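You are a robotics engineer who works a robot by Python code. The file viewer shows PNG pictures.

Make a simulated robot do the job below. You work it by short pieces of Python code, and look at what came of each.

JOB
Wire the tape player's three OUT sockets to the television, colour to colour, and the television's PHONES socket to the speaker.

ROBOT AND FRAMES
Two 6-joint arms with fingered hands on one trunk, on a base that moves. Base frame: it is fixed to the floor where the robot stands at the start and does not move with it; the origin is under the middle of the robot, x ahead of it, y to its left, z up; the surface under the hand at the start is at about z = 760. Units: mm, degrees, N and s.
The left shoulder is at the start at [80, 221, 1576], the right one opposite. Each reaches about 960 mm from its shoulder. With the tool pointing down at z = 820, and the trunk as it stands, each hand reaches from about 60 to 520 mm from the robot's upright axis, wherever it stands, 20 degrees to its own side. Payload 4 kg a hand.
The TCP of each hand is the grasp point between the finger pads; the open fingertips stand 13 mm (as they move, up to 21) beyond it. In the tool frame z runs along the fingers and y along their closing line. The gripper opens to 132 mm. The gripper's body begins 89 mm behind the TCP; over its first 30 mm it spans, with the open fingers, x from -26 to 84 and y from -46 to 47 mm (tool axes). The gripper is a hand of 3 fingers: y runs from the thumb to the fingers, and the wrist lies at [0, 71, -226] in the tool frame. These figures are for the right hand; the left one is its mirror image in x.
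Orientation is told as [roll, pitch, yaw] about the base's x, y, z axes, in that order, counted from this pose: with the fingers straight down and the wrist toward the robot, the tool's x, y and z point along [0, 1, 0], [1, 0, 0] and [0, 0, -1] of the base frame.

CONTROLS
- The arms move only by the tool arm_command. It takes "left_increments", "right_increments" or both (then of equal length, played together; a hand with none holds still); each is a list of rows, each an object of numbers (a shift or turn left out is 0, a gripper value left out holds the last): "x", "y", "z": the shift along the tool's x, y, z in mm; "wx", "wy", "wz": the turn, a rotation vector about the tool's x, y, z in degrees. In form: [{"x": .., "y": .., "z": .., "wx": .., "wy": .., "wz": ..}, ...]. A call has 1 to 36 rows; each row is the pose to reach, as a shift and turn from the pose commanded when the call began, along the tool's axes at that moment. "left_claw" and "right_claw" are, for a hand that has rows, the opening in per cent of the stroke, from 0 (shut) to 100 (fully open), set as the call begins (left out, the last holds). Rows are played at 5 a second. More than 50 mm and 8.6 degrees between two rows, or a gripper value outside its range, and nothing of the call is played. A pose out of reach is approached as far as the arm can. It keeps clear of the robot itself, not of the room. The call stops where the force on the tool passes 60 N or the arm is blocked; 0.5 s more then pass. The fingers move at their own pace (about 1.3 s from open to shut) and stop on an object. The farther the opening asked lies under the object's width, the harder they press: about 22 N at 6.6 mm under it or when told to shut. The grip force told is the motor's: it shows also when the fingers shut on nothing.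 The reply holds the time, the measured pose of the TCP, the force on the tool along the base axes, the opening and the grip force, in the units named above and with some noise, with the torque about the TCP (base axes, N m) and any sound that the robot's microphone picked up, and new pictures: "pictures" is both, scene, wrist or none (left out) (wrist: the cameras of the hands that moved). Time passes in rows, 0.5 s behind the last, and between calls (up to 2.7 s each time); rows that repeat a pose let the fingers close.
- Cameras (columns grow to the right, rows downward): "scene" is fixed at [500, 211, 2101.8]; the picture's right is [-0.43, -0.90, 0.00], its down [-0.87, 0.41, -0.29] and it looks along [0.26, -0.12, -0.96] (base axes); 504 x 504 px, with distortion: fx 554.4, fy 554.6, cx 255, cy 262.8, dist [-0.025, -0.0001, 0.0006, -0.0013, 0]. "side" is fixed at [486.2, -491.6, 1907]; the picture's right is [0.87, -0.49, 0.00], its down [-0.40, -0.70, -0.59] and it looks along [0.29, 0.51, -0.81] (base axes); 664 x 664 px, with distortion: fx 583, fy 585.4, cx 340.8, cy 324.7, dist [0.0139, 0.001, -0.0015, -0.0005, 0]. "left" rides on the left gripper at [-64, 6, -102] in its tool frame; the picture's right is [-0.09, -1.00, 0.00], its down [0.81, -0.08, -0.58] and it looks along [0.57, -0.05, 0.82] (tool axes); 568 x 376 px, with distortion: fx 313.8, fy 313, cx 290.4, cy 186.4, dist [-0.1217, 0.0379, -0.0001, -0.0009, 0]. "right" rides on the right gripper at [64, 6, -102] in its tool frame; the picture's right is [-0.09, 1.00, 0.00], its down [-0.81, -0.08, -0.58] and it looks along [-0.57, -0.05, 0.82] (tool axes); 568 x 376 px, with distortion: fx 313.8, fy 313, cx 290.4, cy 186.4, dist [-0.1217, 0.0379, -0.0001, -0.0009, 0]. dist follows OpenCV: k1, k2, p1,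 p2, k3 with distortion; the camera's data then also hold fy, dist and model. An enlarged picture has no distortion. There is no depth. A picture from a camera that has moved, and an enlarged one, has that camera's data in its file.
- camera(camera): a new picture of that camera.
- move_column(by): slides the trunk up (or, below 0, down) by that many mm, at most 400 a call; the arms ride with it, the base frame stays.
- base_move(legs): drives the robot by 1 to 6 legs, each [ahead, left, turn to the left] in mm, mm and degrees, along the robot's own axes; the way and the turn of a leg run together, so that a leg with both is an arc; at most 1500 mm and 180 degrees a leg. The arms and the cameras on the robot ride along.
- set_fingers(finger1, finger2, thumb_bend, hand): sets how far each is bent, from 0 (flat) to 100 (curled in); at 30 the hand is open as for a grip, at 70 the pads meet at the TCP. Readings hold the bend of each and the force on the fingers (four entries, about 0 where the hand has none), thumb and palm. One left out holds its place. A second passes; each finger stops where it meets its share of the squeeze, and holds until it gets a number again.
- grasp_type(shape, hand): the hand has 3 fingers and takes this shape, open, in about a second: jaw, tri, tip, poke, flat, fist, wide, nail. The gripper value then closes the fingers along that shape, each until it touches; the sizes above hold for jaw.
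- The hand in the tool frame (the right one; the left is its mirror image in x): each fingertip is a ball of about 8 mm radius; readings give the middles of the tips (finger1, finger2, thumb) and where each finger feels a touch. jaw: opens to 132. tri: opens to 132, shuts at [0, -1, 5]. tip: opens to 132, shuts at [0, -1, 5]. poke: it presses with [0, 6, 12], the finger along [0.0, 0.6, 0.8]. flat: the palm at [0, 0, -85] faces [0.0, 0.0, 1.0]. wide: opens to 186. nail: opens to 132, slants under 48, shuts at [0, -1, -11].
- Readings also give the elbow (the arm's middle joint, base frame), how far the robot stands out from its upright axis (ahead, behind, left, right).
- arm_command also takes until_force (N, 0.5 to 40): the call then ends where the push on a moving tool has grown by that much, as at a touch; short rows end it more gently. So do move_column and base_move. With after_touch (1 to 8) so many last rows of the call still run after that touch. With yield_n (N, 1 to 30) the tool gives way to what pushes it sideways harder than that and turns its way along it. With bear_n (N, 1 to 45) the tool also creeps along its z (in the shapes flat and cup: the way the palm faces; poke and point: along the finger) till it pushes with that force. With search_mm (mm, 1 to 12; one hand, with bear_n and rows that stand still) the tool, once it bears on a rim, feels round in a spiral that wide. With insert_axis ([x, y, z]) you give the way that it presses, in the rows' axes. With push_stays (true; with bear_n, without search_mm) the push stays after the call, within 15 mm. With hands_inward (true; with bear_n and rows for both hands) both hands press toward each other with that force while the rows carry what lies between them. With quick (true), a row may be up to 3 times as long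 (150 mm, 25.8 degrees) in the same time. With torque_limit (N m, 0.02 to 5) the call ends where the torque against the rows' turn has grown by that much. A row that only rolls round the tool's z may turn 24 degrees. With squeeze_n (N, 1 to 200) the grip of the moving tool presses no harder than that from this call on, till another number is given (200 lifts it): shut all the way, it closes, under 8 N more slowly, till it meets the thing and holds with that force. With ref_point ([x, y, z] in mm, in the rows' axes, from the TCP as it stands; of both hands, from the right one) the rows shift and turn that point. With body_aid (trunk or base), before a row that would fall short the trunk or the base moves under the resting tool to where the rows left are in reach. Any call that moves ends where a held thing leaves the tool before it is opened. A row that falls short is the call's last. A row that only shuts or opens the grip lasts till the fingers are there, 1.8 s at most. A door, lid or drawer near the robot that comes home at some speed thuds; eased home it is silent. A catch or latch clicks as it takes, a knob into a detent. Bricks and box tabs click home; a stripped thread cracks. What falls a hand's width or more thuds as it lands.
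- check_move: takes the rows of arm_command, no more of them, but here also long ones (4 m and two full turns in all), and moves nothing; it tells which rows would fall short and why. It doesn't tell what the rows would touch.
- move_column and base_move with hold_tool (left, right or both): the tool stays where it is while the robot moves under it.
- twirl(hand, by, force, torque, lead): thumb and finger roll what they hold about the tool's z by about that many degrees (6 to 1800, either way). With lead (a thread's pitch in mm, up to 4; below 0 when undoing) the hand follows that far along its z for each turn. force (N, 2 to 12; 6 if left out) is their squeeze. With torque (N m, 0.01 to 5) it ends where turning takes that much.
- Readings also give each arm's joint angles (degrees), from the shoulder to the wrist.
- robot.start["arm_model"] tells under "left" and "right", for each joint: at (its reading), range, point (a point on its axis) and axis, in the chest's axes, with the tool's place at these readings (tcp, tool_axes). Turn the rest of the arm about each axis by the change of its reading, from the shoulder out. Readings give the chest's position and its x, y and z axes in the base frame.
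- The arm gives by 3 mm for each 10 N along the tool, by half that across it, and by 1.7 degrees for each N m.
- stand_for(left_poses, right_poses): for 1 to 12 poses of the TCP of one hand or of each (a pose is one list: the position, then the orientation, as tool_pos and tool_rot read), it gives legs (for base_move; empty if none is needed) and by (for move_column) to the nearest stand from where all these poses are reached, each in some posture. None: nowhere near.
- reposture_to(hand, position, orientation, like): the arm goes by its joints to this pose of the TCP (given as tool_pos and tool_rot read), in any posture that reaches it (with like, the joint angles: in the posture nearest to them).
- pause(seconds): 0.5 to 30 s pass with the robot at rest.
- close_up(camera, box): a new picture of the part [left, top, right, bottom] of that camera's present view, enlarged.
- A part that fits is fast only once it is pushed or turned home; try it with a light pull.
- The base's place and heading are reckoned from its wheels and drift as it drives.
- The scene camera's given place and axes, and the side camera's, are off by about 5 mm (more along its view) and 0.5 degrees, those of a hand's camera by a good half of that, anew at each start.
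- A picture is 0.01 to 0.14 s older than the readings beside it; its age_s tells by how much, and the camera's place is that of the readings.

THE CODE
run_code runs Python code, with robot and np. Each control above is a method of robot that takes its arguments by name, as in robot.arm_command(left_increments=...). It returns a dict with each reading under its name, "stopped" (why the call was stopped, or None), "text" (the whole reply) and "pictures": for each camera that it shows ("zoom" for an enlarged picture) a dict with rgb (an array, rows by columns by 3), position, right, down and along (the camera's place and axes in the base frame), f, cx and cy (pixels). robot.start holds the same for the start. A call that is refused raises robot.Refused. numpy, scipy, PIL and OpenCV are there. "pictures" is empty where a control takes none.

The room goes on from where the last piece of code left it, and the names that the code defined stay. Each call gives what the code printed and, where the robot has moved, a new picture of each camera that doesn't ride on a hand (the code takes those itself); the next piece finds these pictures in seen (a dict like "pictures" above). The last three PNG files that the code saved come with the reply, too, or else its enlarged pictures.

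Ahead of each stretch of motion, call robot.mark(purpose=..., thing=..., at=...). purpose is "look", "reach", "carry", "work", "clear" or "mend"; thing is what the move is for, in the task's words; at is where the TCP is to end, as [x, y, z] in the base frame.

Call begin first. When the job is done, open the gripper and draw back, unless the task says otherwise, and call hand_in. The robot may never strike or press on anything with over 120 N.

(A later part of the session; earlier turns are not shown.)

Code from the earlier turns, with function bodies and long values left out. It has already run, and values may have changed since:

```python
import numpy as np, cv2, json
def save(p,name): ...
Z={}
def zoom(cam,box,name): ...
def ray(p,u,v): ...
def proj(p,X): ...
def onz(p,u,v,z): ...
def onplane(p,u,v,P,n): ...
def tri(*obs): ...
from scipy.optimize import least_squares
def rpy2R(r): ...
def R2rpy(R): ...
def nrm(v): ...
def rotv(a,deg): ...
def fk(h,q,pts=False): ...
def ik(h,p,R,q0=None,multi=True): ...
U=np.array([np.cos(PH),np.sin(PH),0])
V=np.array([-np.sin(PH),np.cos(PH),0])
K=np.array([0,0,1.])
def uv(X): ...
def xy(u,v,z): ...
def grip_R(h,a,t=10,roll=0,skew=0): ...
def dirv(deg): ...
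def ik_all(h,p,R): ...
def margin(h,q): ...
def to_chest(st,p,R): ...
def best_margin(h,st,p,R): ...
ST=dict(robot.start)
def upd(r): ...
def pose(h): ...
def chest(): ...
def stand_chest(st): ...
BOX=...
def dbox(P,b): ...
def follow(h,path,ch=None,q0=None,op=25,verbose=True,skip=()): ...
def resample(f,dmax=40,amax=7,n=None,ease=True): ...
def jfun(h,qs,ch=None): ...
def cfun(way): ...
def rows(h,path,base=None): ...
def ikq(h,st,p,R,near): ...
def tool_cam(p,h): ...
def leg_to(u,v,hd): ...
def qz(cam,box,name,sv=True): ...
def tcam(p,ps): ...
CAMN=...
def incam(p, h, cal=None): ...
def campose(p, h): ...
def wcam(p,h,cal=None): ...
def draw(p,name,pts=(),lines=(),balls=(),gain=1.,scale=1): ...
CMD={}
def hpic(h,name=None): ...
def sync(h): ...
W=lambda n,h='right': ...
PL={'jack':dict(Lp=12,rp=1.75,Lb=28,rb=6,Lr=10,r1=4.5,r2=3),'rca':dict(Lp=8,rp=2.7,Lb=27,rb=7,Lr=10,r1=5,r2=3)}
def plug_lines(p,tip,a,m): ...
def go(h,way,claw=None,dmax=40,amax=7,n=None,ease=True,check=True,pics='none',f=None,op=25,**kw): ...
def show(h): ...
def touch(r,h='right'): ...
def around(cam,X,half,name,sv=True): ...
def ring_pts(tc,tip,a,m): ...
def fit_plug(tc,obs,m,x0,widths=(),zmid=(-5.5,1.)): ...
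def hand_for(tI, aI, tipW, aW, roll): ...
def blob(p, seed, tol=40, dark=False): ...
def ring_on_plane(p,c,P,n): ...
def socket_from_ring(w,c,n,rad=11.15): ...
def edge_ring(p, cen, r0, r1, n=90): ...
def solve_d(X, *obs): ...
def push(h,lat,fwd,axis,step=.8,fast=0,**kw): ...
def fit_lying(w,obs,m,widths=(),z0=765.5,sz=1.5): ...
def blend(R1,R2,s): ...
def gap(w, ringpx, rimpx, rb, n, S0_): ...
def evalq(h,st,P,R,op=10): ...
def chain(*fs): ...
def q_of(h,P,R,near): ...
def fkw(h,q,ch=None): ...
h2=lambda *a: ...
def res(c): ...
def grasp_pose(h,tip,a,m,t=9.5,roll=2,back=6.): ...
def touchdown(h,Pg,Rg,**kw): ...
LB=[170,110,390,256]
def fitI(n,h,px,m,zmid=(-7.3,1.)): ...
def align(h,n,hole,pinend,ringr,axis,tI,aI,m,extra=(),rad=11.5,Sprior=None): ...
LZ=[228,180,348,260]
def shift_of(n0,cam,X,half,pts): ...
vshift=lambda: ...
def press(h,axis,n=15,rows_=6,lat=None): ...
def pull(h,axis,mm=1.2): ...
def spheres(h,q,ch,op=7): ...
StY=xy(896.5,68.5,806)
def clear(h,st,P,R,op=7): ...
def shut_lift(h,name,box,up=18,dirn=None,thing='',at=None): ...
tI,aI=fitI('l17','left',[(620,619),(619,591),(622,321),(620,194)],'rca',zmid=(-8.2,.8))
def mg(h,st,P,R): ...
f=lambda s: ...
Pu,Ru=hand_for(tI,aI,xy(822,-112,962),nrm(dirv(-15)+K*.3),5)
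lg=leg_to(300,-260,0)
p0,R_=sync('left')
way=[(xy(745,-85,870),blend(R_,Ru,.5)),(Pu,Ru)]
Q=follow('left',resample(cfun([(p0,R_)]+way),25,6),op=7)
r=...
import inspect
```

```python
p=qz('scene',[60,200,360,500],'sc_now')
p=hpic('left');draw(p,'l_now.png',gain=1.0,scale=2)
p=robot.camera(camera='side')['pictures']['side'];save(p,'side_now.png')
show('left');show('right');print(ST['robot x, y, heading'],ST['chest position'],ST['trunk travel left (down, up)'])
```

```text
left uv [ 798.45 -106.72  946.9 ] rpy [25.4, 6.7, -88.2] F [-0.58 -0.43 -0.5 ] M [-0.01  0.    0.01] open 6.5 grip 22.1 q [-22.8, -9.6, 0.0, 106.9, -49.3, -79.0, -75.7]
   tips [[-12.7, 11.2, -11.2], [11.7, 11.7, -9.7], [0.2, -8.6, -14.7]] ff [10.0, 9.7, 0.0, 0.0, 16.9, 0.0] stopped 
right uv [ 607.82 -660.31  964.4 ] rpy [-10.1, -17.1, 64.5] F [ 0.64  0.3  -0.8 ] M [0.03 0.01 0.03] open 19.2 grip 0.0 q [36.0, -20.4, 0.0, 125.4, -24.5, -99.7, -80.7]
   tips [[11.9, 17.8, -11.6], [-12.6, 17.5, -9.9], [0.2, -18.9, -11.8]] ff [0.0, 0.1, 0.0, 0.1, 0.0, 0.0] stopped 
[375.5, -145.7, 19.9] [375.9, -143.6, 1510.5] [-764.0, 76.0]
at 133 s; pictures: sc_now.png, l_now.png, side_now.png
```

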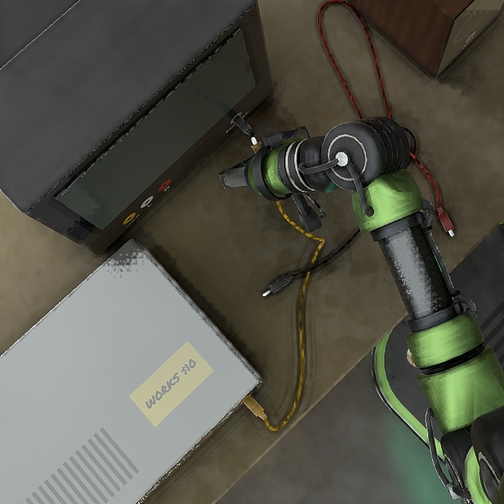

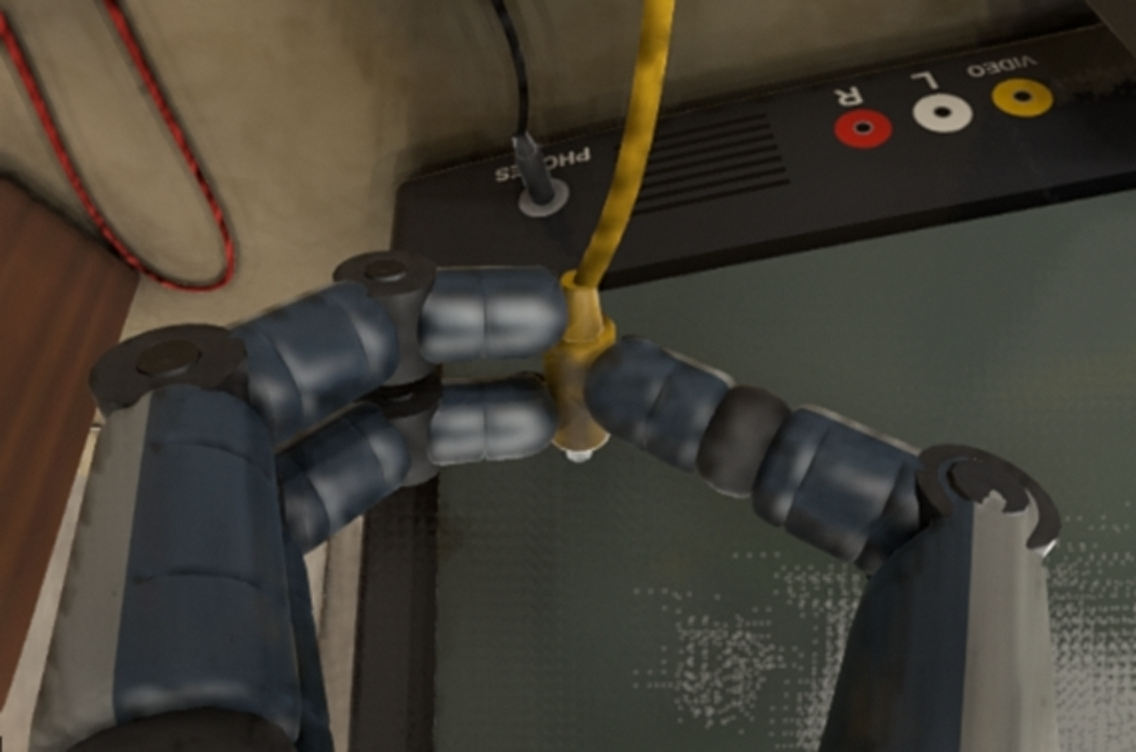

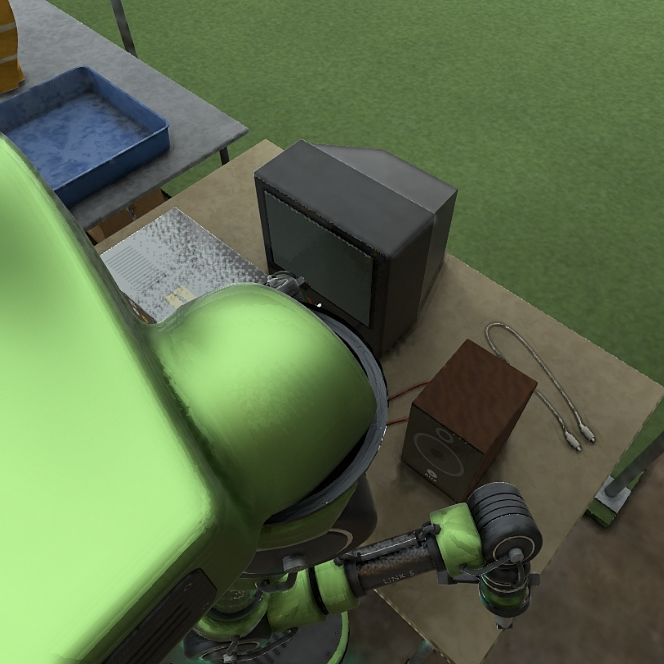

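```python
ax=dirv(-0.5)
for dz in (-190,-210,-230):
  for roll in (46,50,54,58):
    st=(303.5,-265,-0.1,dz)
    out=[]
    for off in (5,-10):
        P,R=hand_for(tI,aI,StY-ax*off,ax,roll)
        out.append(clear('left',st,P,R))
    print(dz,roll,out)
print(uv(P))
```

```text
-190 46 ["[-11  15  60 -86 -90 -72] m25 {'tv': 'palm 20', 'vcr': 'finger -5', 'phones': 'wrist 36', 'table': 'finger 20'}", "[-11  17  55 -87 -89 -71] m25 {'tv': 'palm 5', 'vcr': 'finger 6', 'phones': 'wrist 32', 'table': 'finger 20'}"]
-190 50 ["[-12  16  55 -90 -92 -69] m23 {'tv': 'palm 20', 'vcr': 'finger -2', 'phones': 'wrist 24', 'table': 'finger 18'}", "[-12  19  50 -90 -91 -68] m23 {'tv': 'palm 5', 'vcr': 'finger 7', 'phones': 'wrist 19', 'table': 'finger 18'}"]
-190 54 ["[-13  18  49 -93 -94 -67] m21 {'tv': 'palm 20', 'vcr': 'finger 0', 'phones': 'wrist 13', 'table': 'finger 14'}", "[-12  21  44 -93 -93 -65] m21 {'tv': 'palm 5', 'vcr': 'finger 9', 'phones': 'wrist 6', 'table': 'finger 14'}"]
-190 58 ["[-13  20  43 -96 -96 -63] m18 {'tv': 'palm 20', 'vcr': 'finger 2', 'phones': 'wrist 4', 'table': 'finger 10'}", "[-13  24  36 -96 -96 -61] m18 {'tv': 'palm 5', 'vcr': 'finger 10', 'phones': 'wrist -4', 'table': 'finger 10'}"]
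-210 46 ["[-11  13  65 -86 -90 -76] m24 {'tv': 'palm 20', 'vcr': 'finger -5', 'phones': 'wrist 35', 'table': 'finger 20'}", "[-11  16  61 -87 -90 -75] m25 {'tv': 'palm 5', 'vcr': 'finger 6', 'phones': 'wrist 31', 'table': 'finger 20'}"]
-210 50 ["[-12  14  61 -90 -92 -74] m23 {'tv': 'palm 20', 'vcr': 'finger -2', 'phones': 'wrist 23', 'table': 'finger 18'}", "[-12  17  57 -90 -91 -72] m23 {'tv': 'palm 5', 'vcr': 'finger 7', 'phones': 'wrist 18', 'table': 'finger 18'}"]
-210 54 ["[-13  16  56 -94 -93 -71] m21 {'tv': 'palm 20', 'vcr': 'finger 0', 'phones': 'wrist 12', 'table': 'finger 14'}", "[-12  19  52 -94 -93 -70] m21 {'tv': 'palm 5', 'vcr': 'finger 9', 'phones': 'wrist 5', 'table': 'finger 14'}"]
-210 58 ["[-13  17  51 -97 -96 -69] m19 {'tv': 'palm 20', 'vcr': 'finger 2', 'phones': 'wrist 2', 'table': 'finger 10'}", "[-13  21  46 -97 -95 -67] m19 {'tv': 'palm 5', 'vcr': 'finger 10', 'phones': 'wrist -7', 'table': 'finger 10'}"]
-230 46 ["[-11  12  70 -86 -90 -80] m24 {'tv': 'palm 20', 'vcr': 'finger -5', 'phones': 'wrist 35', 'table': 'finger 20'}", "[-11  15  66 -86 -90 -79] m25 {'tv': 'palm 5', 'vcr': 'finger 6', 'phones': 'wrist 30', 'table': 'finger 20'}"]
-230 50 ["[-12  13  66 -90 -92 -78] m23 {'tv': 'palm 20', 'vcr': 'finger -2', 'phones': 'wrist 22', 'table': 'finger 18'}", "[-12  16  62 -90 -91 -77] m23 {'tv': 'palm 5', 'vcr': 'finger 7', 'phones': 'wrist 17', 'table': 'finger 18'}"]
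-230 54 ["[-13  14  62 -94 -93 -76] m21 {'tv': 'palm 20', 'vcr': 'finger 0', 'phones': 'wrist 10', 'table': 'finger 14'}", "[-12  17  58 -94 -93 -74] m22 {'tv': 'palm 5', 'vcr': 'finger 9', 'phones': 'wrist 3', 'table': 'finger 14'}"]
-230 58 ["[-13  16  57 -97 -95 -73] m20 {'tv': 'palm 20', 'vcr': 'finger 2', 'phones': 'wrist 0', 'table': 'finger 10'}", "[-13  18  53 -97 -95 -72] m20 {'tv': 'palm 5', 'vcr': 'finger 10', 'phones': 'wrist -8', 'table': 'finger 10'}"]
[878.68  75.55 802.16]
at 133 s; pictures: none, as the robot has not moved
```

```python
ax=dirv(-0.5)
Pa,Ra=hand_for(tI,aI,StY-ax*22-V*32+K*3,ax,54)
print('end',uv(Pa))
# dry run after the trunk move
c,Rc=chest();ch=(c-K*125,Rc)
p0,R0_=sync('left');p0=p0-K*125
path=resample(cfun([(p0,R0_),(Pa,Ra)]),30,7)
Q=follow('left',path,ch=ch,op=7)
print(uv(p0))
```

```text
end [846.68  43.54 804.69]
  left 10 rows; joint margin 17 at row 9 min|q6| 80 end [-18.  16.  53. -92. -98. -68.] {'tv:tip': (32, 9), 'tv:finger': (34, 9), 'vcr:tip': (33, 9), 'vcr:finger': (31, 9), 'table:tip': (21, 9), 'table:finger': (17, 9), 'phones:tip': (42, 1), 'phones:wrist': (33, 9)}
[ 799.17 -105.44  821.03]
at 133 s; pictures: none, as the robot has not moved
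```

```python
robot.mark(purpose='carry',thing='yellow plug to the television VIDEO socket',at=[float(x) for x in hand_for(tI,aI,StY+ax*10,ax,54)[0]])
r=upd(robot.move_column(by=-125));show('left');print(ST['chest position'])
sync('left')
r=go('left',[(Pa,Ra)],dmax=30,op=7)
p=hpic('left');draw(p,'l_now.png',gain=1.0,scale=2)
around('scene',StY-ax*30,45,'c_a')
```

```text
left uv [ 799.37 -105.67  821.4 ] rpy [25.5, 6.8, -88.2] F [-0.81  0.4   0.1 ] M [0.   0.01 0.  ] open 6.5 grip 22.2 q [-22.9, -9.6, 0.0, 106.4, -49.4, -78.6, -75.3]
   tips [[-12.7, 11.2, -11.2], [11.7, 11.7, -9.7], [0.2, -8.6, -14.7]] ff [9.8, 9.9, 0.1, 0.0, 16.8, 0.0] stopped 
[374.7, -144.1, 1388.7]
  left 10 rows; joint margin 17 at row 9 min|q6| 80 end [-17.  16.  52. -92. -98. -68.] {'tv:tip': (32, 9), 'tv:finger': (34, 9), 'vcr:tip': (33, 9), 'vcr:finger': (31, 9), 'table:tip': (21, 9), 'table:finger': (17, 9), 'phones:tip': (43, 1), 'phones:wrist': (33, 9)}
left uv [845.48  42.38 805.4 ] rpy [1.7, 54.7, -79.4] F [-0.27  0.42 -0.2 ] M [-0.04  0.01 -0.02] open 6.4 grip 22.2 q [-18.0, 15.2, 0.0, 54.1, -91.9, -98.6, -68.7]
   tips [[-12.7, 11.2, -11.2], [11.7, 11.7, -9.7], [0.2, -8.6, -14.7]] ff [10.3, 9.7, 0.1, 0.1, 17.8, 0.1] stopped 
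   ['left_touch: [[-9.3, 5.8, -8.3], [9.3, 6.1, -5.7], [0.8, -5.1, -10.3]]']
at 138 s; pictures: scene, side, l_now.png, c_a.png
```

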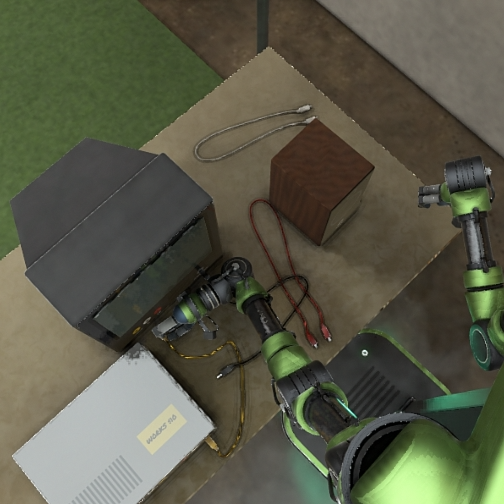

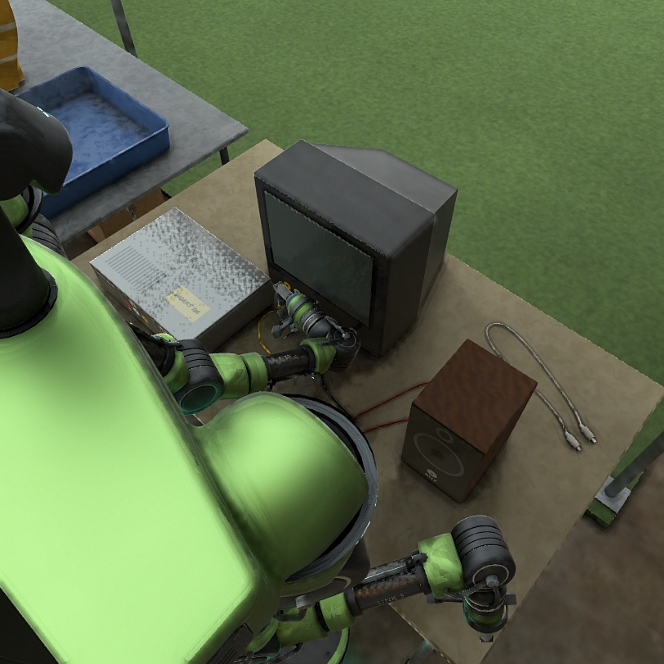

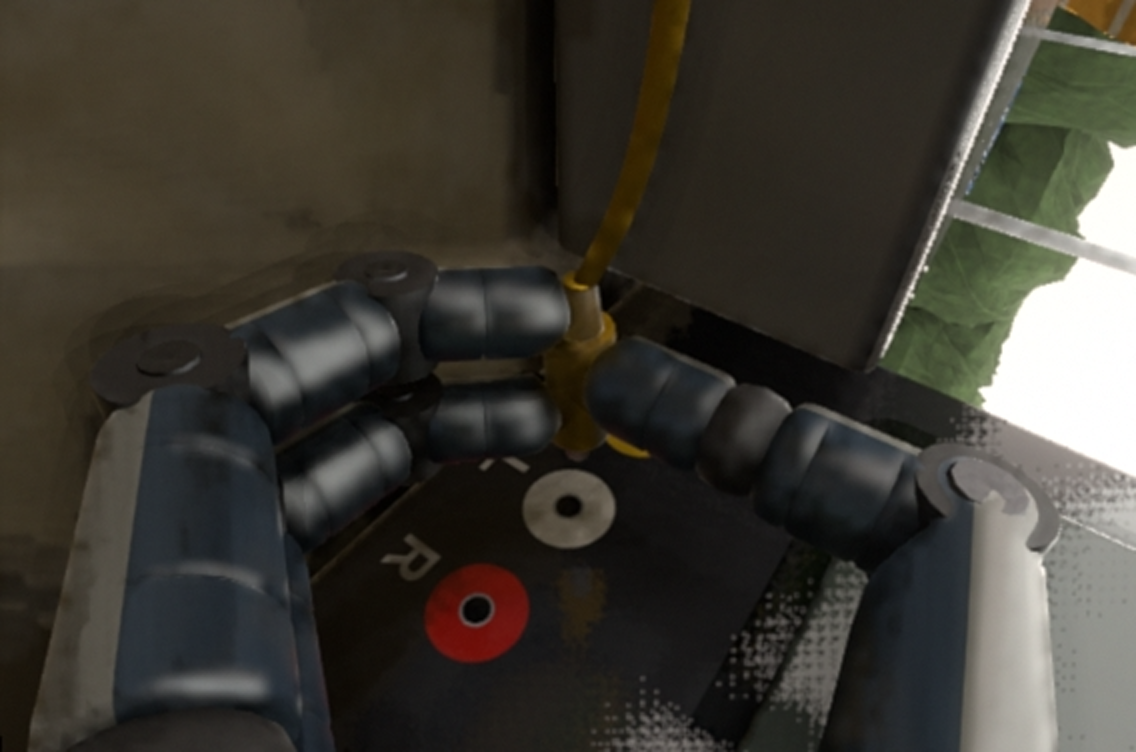

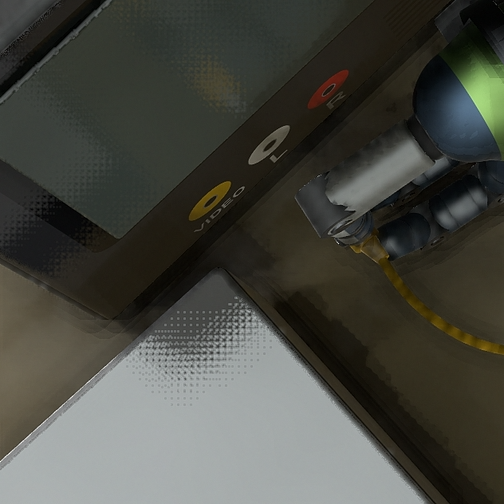

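```python
p=qz('left',[190,190,400,340],'tv_b',False);draw(p,'o.png',gain=1.3,scale=2)
cur=hpic('left','tv_a')
# rebuild the earlier camera from its pose
old=dict(cur);P_=xy(798.45,-106.72,946.9);R_=rpy2R([25.4,6.7,-88.2]);c=CAMN['left']
old['position']=P_+R_@c['position']
for k in('right','down','along'): old[k]=R_@c[k]
wo=wcam(old,'left');wn=W('tv_a','left')
for nm,a,b in(('R',(863,127),(477,609)),('L',(942,111),(569,505))):
    X,e=tri((wo,*h2(*a)),(wn,*h2(*b)));print(nm,uv(X),e)
print('V',uv(onplane(wo,*h2(1022,96),X,U)))
print('corner top', uv(onz(wn,*h2(878,366),854)), 'cam',uv(wn['position']))
```

```text
R [895.93   5.05 805.79] [0.4, 0.4]
L [895.68  38.92 805.94] [0.4, 0.4]
V [895.68  73.33 806.19]
corner top [908.88 151.54 854.  ] cam [763.95 -30.9  859.84]
at 138 s; pictures: o.png
```

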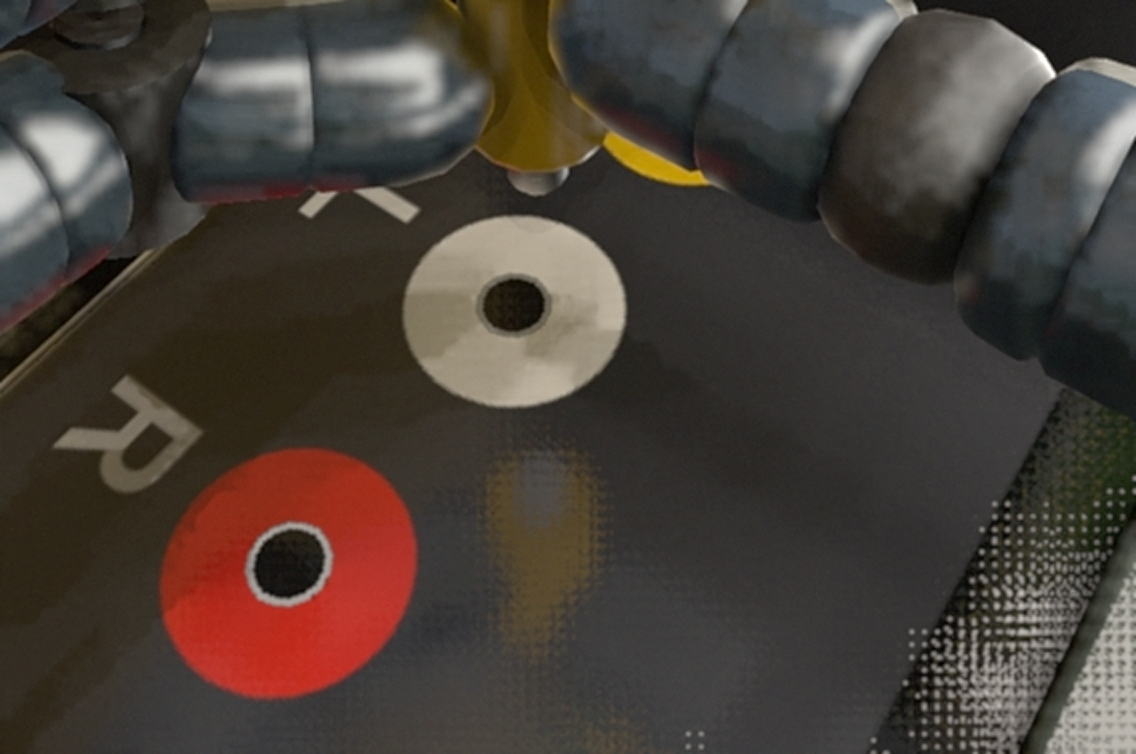

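```python
print('corner on u=861',uv(onplane(wn,*h2(878,366),xy(861,0,0),U)))
SR,SW,SY=xy(895.9,5.05,805.8),xy(895.8,39.0,805.9),xy(895.7,73.0,806.1)
P,R=sync('left');tipW=P+R@tI;print('tip',uv(tipW),'axis',uv(R@aI))
around('scene',tipW-ax*18,20,'c_b');around('side',tipW-ax*10,22,'s_b')
p=qz('left',LB,'hb',False);draw(incam(p,'left'),'o.png',gain=1.5,scale=2)
```

```text
corner on u=861 [861.    91.26 855.93]
tip [873.13  38.   809.78] axis [ 1.   -0.01 -0.  ]
at 138 s; pictures: c_b.png, s_b.png, o.png
```

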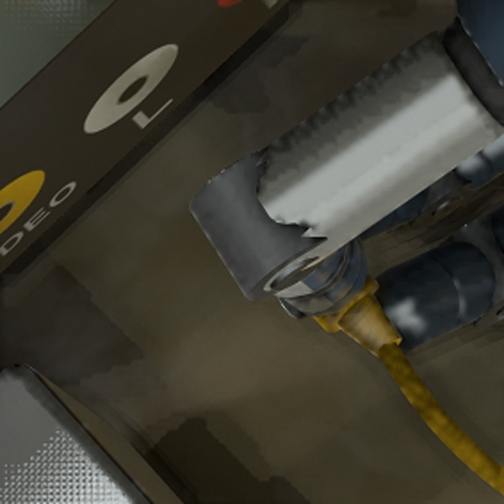

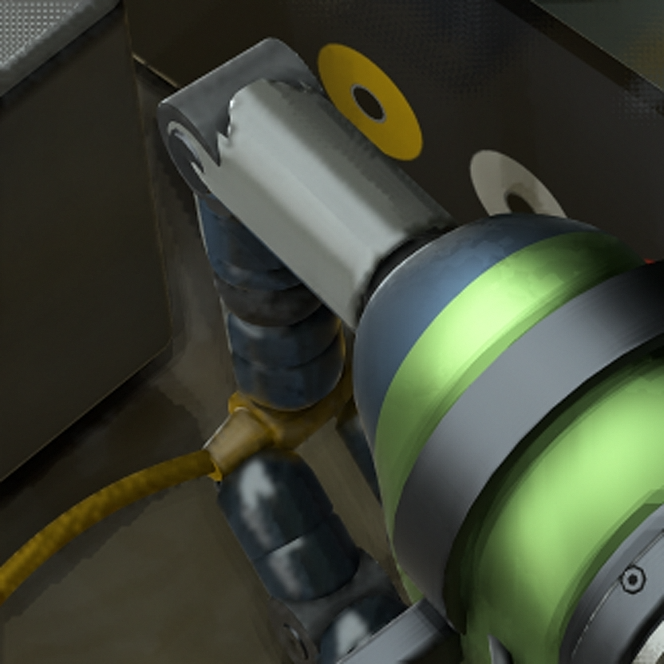

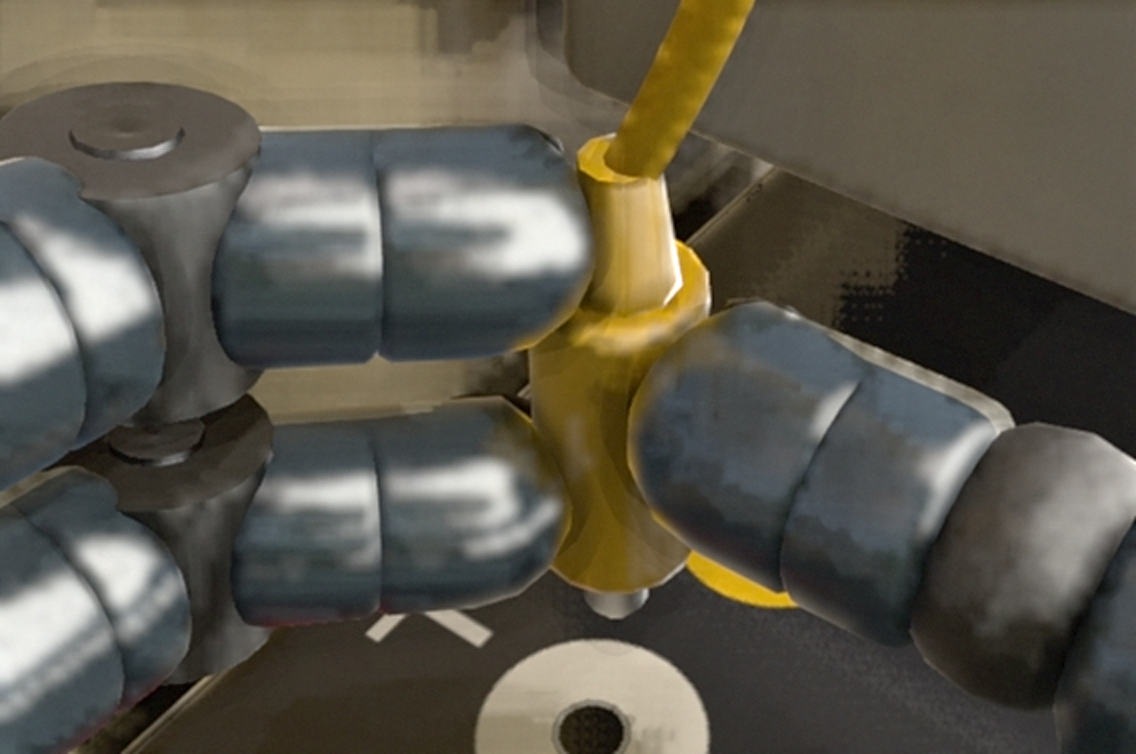

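```python
def tied(n,X,px):
    p=dict(Z[n]);d=np.array(px,float)-proj(p,X)[0];p['cx']=p['cx']+d[0];p['cy']=p['cy']+d[1];return p
def fit3(n,h,px,m,ex,t0,a0):
    # ex: (picture, s behind the tip, pixel, sigma mm)
    P,R=campose(Z[n],h);tc=incam(Z[n],h);obs=np.array([h2(*q) for q in px]);M=PL[m]
    def un(x): return x[:3],nrm([np.sign(a0[0]),x[3],x[4]])
    def res(x):
        t,a_=un(x);Q,e1=ring_pts(tc,t,a_,M);r=(proj(tc,Q)-obs).ravel()/1.2;r=list(r[np.isfinite(r)])
        for p,s_,q,sg in ex:
            X=P+R@(t-a_*s_);sc=np.linalg.norm(proj(p,[X+p['right']])[0]-proj(p,[X])[0]);r+=list((proj(p,[X])[0]-q)/sc/sg)
        return np.array(r)
    s=least_squares(res,np.r_[t0,a0[1]/abs(a0[0]),a0[2]/abs(a0[0])]);t,a_=un(s.x)
    J=s.jac;sd=np.sqrt(np.diag(np.linalg.inv(J.T@J)))
    print('tip',t,'nose-down %.1f yaw %.1f'%(np.degrees(np.arcsin(a_[2])),np.degrees(np.arcsin(a_[1]))),'sd',sd.round(2),'res',s.fun.round(1));return t,a_
cb=tied('c_b',SW,(132,88));sb=tied('s_b',SY,(368,102))
px=[(616,618),(615,592),(622,318),(621,181)]
t1,a1=fitI('hb','left',px,'rca',zmid=(-8.2,.8))
t2,a2=fit3('hb','left',px,'rca',[(cb,46.9,(389,346),.5),(sb,46.9,(212,463),.5)],tI,aI)
X,e=tri((cb,389,346),(sb,212,463));print('rear by fixed cams',uv(X),e,'by hand fit',uv(P+R@(t1-a1*46.9)))
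```

```text
tip [27.82 -1.77 -4.59] nose-down 8.2 yaw -4.6 mid [ 0.    0.47 -8.61] res [-0.2  0.6  0.4 -0.7 -0.8 -0.7  0.5  0.7 -0.5]
   front finger 7.2 behind the face; rear finger 4.2 beyond the rim
tip [27.46 -1.74 -4.96] nose-down 8.4 yaw -4.5 sd [0.3  0.15 0.36 0.   0.01] res [-0.2  0.6  0.4 -0.6 -0.7 -0.8  0.6  0.4  0.4 -0.2  1.  -0.4]
rear by fixed cams [824.7   38.11 810.19] [0.3, 0.3] by hand fit [825.2   38.12 810.11]
at 138 s; pictures: none, as the robot has not moved
```

```python
tI,aI=t2,a2
BOX['vcr']=([604,89,760],[861,440,856]);BOX['phones']=([845,-141.5,799],[897,-128.5,811]);BOX['tv']=([895.5,-215,760],[1260,141,1125])
ax=dirv(0)
P1,R1=hand_for(tI,aI,SY-ax*7-V*14+K*1,ax,52);P2,R2=hand_for(tI,aI,SY-ax*4,ax,52)
sync('left')
Q=follow('left',resample(cfun([CMD['left'],(P1,R1),(P2,R2)]),10,7),op=7)
P3,R3=hand_for(tI,aI,SY+ax*10,ax,52);print(clear('left',(303,-265,-.1,-187),P3,R3))
r=go('left',[(P1,R1),(P2,R2)],dmax=10,op=7,check=False)
p=qz('left',LZ,'y_g',False);draw(p,'o.png',gain=1.4,scale=2)
around('scene',SY-ax*25,20,'c_g');around('side',SY-ax*25,22,'s_g')
```

```text
left 6 rows; joint margin 17 at row 0 min|q6| 93 end [-12.  18.  50. -91. -93. -67.] {'tv:tip': (12, 5), 'tv:finger': (14, 5), 'vcr:tip': (2, 5), 'vcr:finger': (0, 5), 'table:tip': (19, 5), 'table:finger': (16, 5), 'phones:wrist': (16, 5)}
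[-11  22  44 -91 -93 -65] m22 {'tv': 'palm 3', 'vcr': 'finger 9', 'phones': 'wrist 11', 'table': 'finger 15'}
left uv [866.93  77.04 800.5 ] rpy [2.5, 52.7, -77.7] F [-0.18 -0.79  0.1 ] M [ 0.03 -0.    0.03] open 6.4 grip 22.2 q [-12.5, 17.4, 0.0, 51.5, -91.4, -93.6, -67.5]
   tips [[-12.7, 11.2, -11.2], [11.7, 11.7, -9.7], [0.2, -8.6, -14.7]] ff [10.2, 9.9, 0.0, 0.0, 18.4, 0.0] stopped 
   ['left_touch: [[-9.0, 5.0, -8.3], [9.0, 5.5, -5.8], [0.7, -4.8, -10.3]]']
at 140 s; pictures: scene, side, o.png, c_g.png, s_g.png
```

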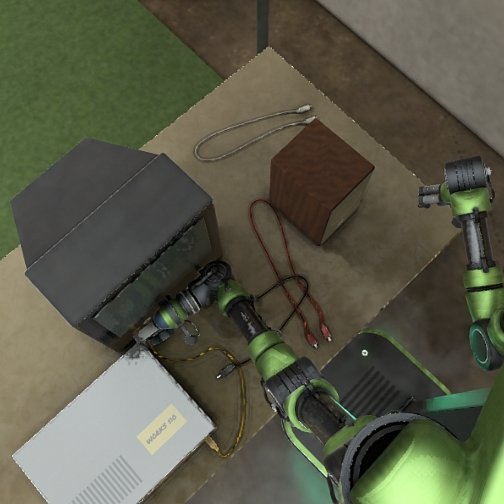

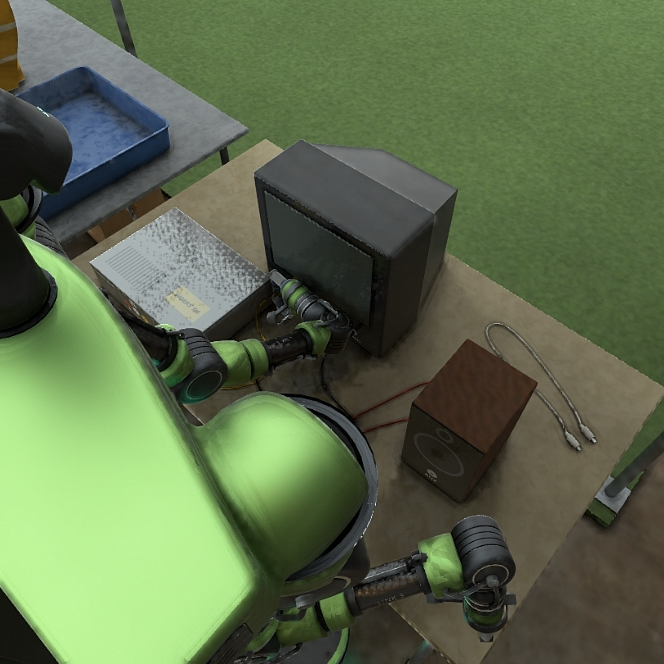

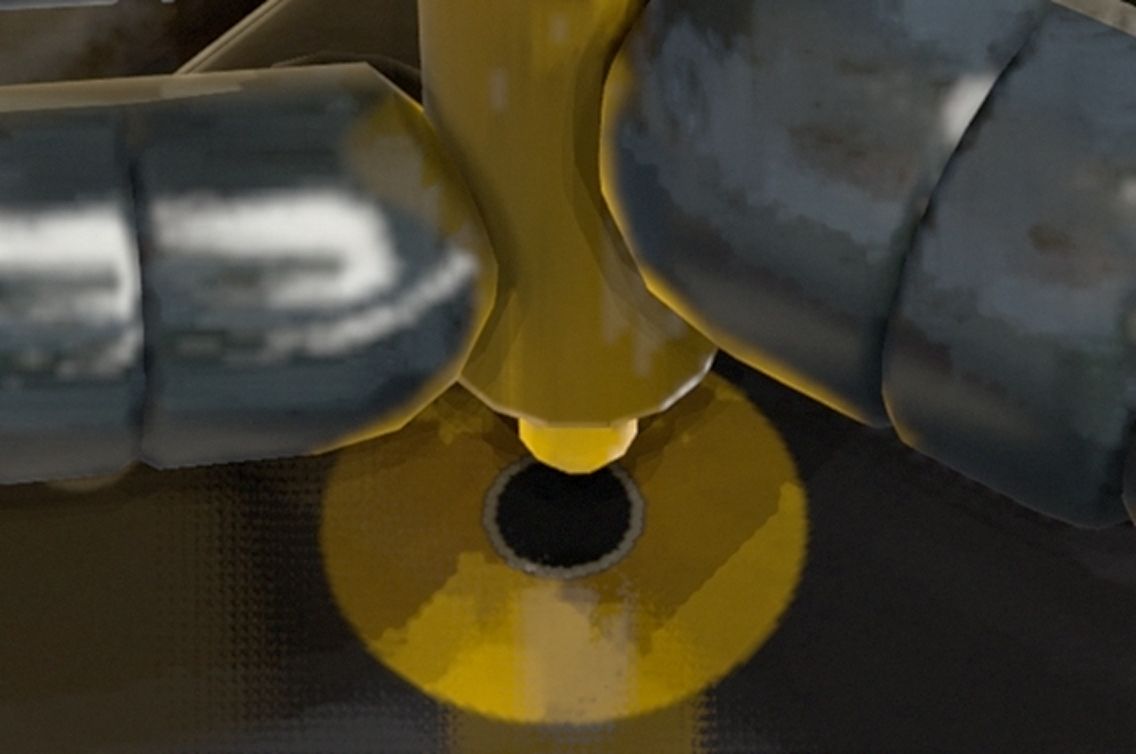

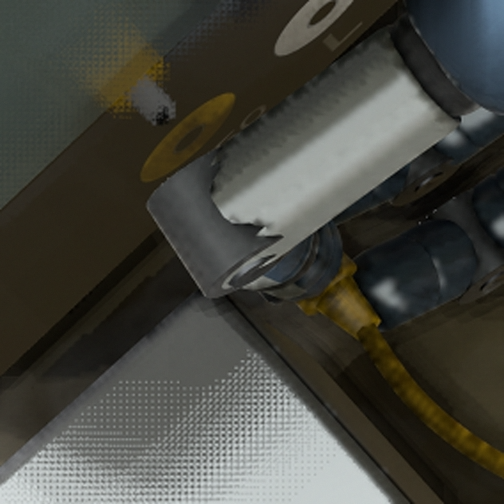

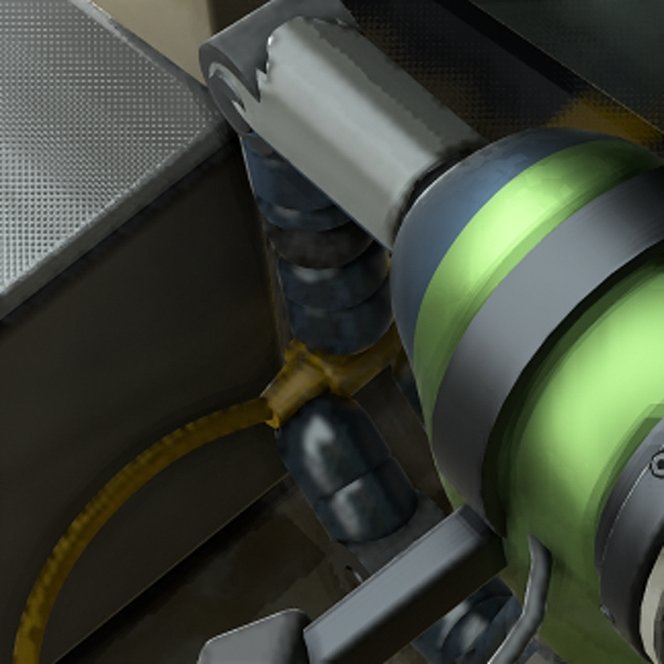

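```python
d0,Sw=align('left','y_g',(563,513),(579,473),None,ax,tI,aI,'rca',Sprior=SY)
d1,Sw1=align('left','y_g',(563,513),(579,473),(85,135),ax,tI,aI,'rca',rad=11.6)
# fixed cameras: rear end of the plug against the socket
cg=tied('c_g',SY,(188,138));sg=dict(Z['s_g']);dd=np.array([sb['cx']-Z['s_b']['cx'],sb['cy']-Z['s_b']['cy']]);sg['cx']+=dd[0];sg['cy']+=dd[1]
X,e=tri((cg,368,329),(sg,268,411));P,R=sync('left');print('rear',uv(X),e,'by hand',uv(P+R@(tI-aI*46.9)),'tip',uv(P+R@tI))
```

```text
socket [895.7   71.59 806.82] fit 0.00 n=0 d by plug fit [ 5.44 -1.42  0.21] plug axis [ 1. -0. -0.]
depth corr [0. 0.] res [0. 0.] socket [895.7   71.59 806.82] d [ 5.44 -1.42  0.21]
socket [894.03  70.58 807.61] fit 0.53 n=48 d by plug fit [ 3.77 -2.43  1.  ] plug axis [ 1. -0. -0.]
depth corr [0. 0.] res [0. 0.] socket [894.03  70.58 807.61] d [ 3.77 -2.43  1.  ]
rear [844.92  73.45 806.77] [0.3, 0.3] by hand [845.93  73.09 806.71] tip [892.83  72.9  806.63]
at 140 s; pictures: none, as the robot has not moved
```

```python
robot.mark(purpose='work',thing='press the yellow plug into the television VIDEO socket',at=[float(x) for x in P+ax*14])
r=push('left',-V*0.7-K*0.4,6.4+9,ax,step=.7,fast=3,until_force=5)
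p=qz('left',LZ,'y_h',False);draw(p,'o.png',gain=1.4,scale=2)
P,R=sync('left');print('tip',uv(P+R@tI))
```

```text
left uv [873.89  78.02 801.6 ] rpy [2.5, 52.7, -77.8] F [-2.16 -0.38  0.  ] M [0.01 0.03 0.02] open 6.1 grip 22.3 q [-12.3, 19.2, 0.0, 48.8, -91.4, -93.4, -66.5]
   tips [[-12.7, 11.2, -11.2], [11.7, 11.7, -9.7], [0.2, -8.6, -14.7]] ff [9.6, 9.8, 0.1, 0.0, 17.8, 0.0] stopped stopped in row 14 (left hand): the force on the tool changed by as much as was asked; the commanded pose now lies on the row's line, as far along as t
   ['left_touch: [[-9.1, 6.4, -6.6], [10.2, 6.0, -6.1], [1.9, -4.3, -9.3]]']
moved [ 7.49 -1.08 -0.99]
tip [900.32  71.8  805.61]
at 143 s; pictures: scene, side, o.png
```

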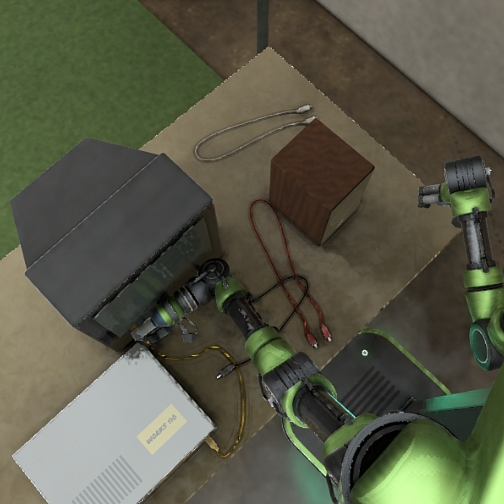

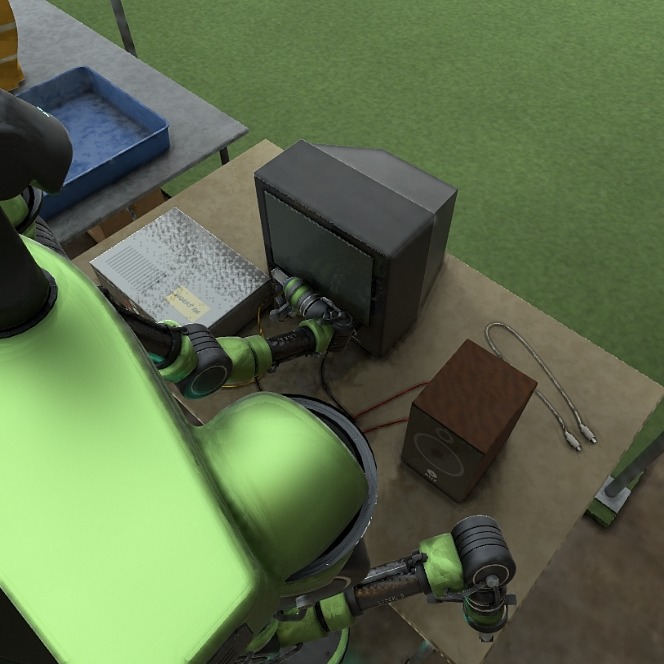

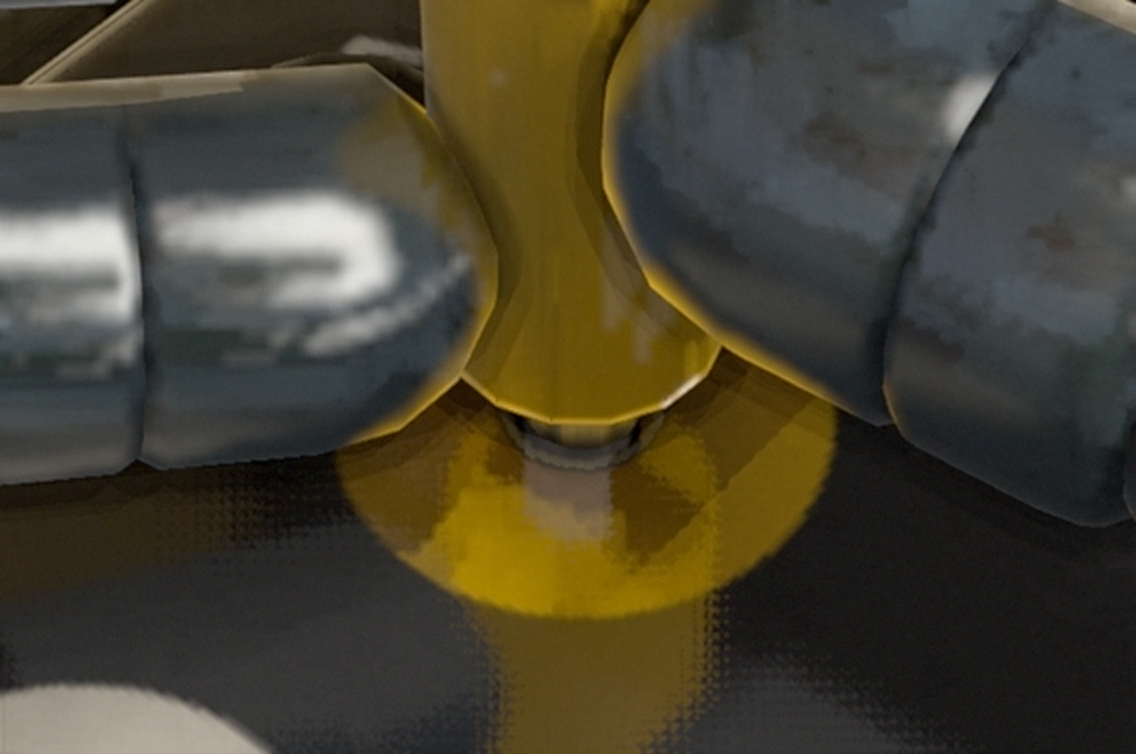

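```python
r=press('left',ax,15,6)
p=qz('left',LZ,'y_i',False);draw(p,'o.png',gain=1.4,scale=2)
P,R=sync('left');print('tip',uv(P+R@tI))
```

```text
left uv [877.78  77.03 800.9 ] rpy [2.5, 52.5, -77.4] F [-9.72  0.77  1.5 ] M [-0.01 -0.05 -0.02] open 6.1 grip 21.8 q [-12.2, 20.9, 0.0, 46.0, -91.1, -93.6, -65.5]
   tips [[-12.7, 11.2, -11.2], [11.7, 11.7, -9.7], [0.2, -8.6, -14.7]] ff [10.2, 8.4, 0.1, 0.0, 19.4, 0.0] stopped 
   ['left_mean force: [-8.48, -2.75, 0.41]', 'left_touch: [[-9.5, 5.8, -7.9], [10.8, 6.0, -6.3], [1.7, -4.5, -7.6]]']
tip [905.13  72.9  805.8 ]
at 145 s; pictures: scene, side, o.png
```

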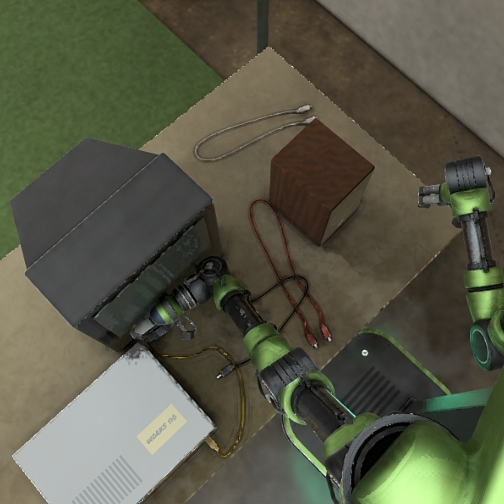

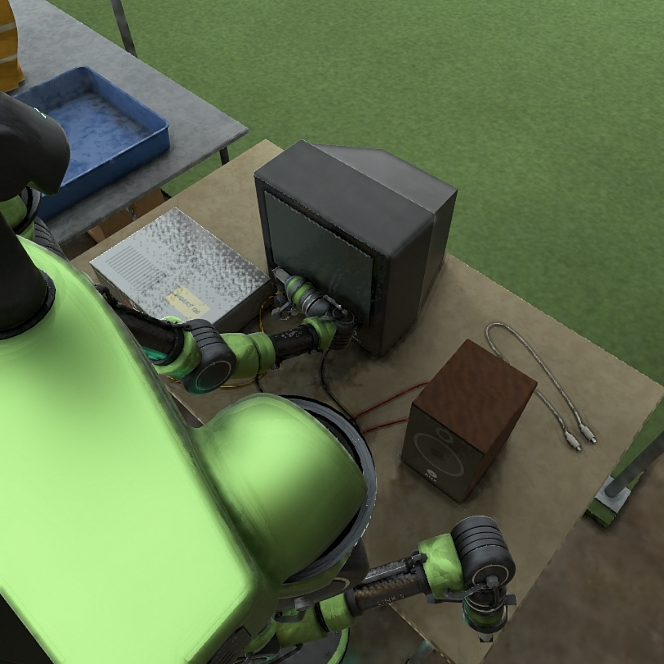

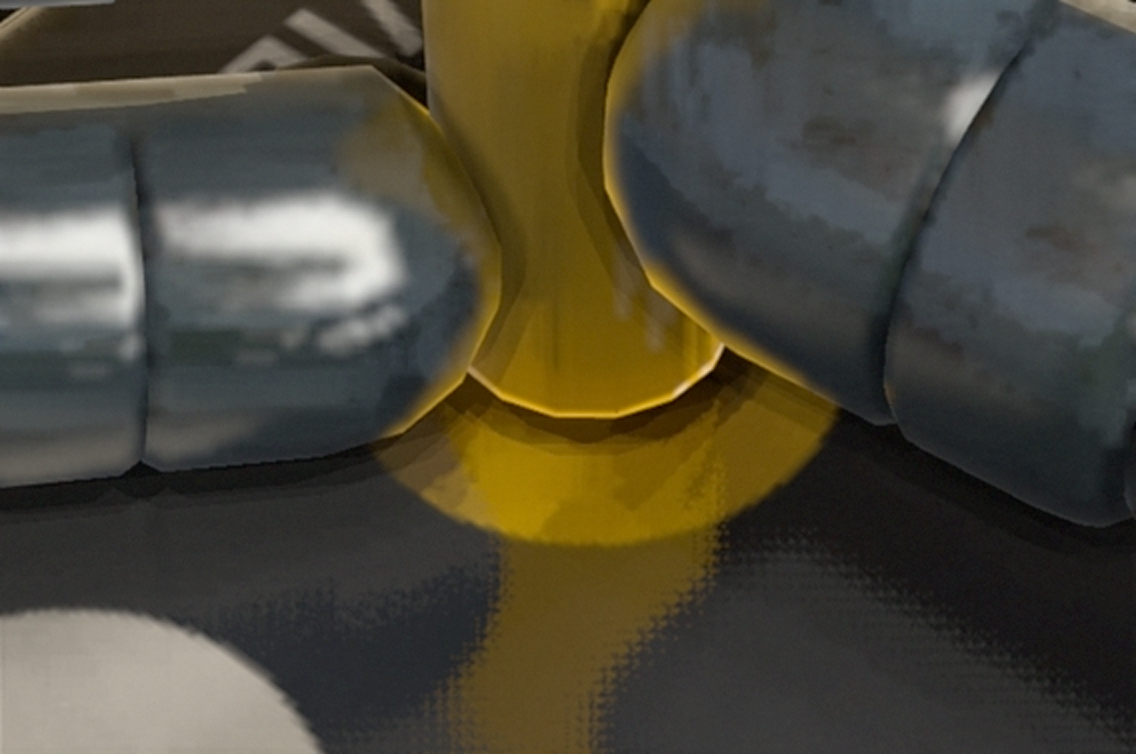

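```python
r=press('left',ax,16,7)
p=qz('left',LZ,'y_j',False);draw(p,'o.png',gain=1.4,scale=2)
P,R=sync('left');print('tip',uv(P+R@tI))
```

```text
left uv [881.36  77.21 799.8 ] rpy [2.2, 52.5, -77.5] F [-16.78  -0.49   1.7 ] M [-0.01 -0.04 -0.09] open 6.1 grip 22.1 q [-12.1, 21.9, 0.0, 44.5, -91.1, -93.6, -65.1]
   tips [[-12.7, 11.2, -11.2], [11.7, 11.7, -9.7], [0.2, -8.6, -14.7]] ff [11.5, 9.4, 0.0, 0.0, 20.1, 0.0] stopped 
   ['left_mean force: [-12.41, -4.39, 1.67]', 'left_touch: [[-8.5, 6.2, -7.9], [11.2, 5.2, -5.6], [2.2, -4.9, -9.2]]', 'heard: snap']
tip [908.03  72.78 805.91]
at 147 s; pictures: scene, side, o.png
```

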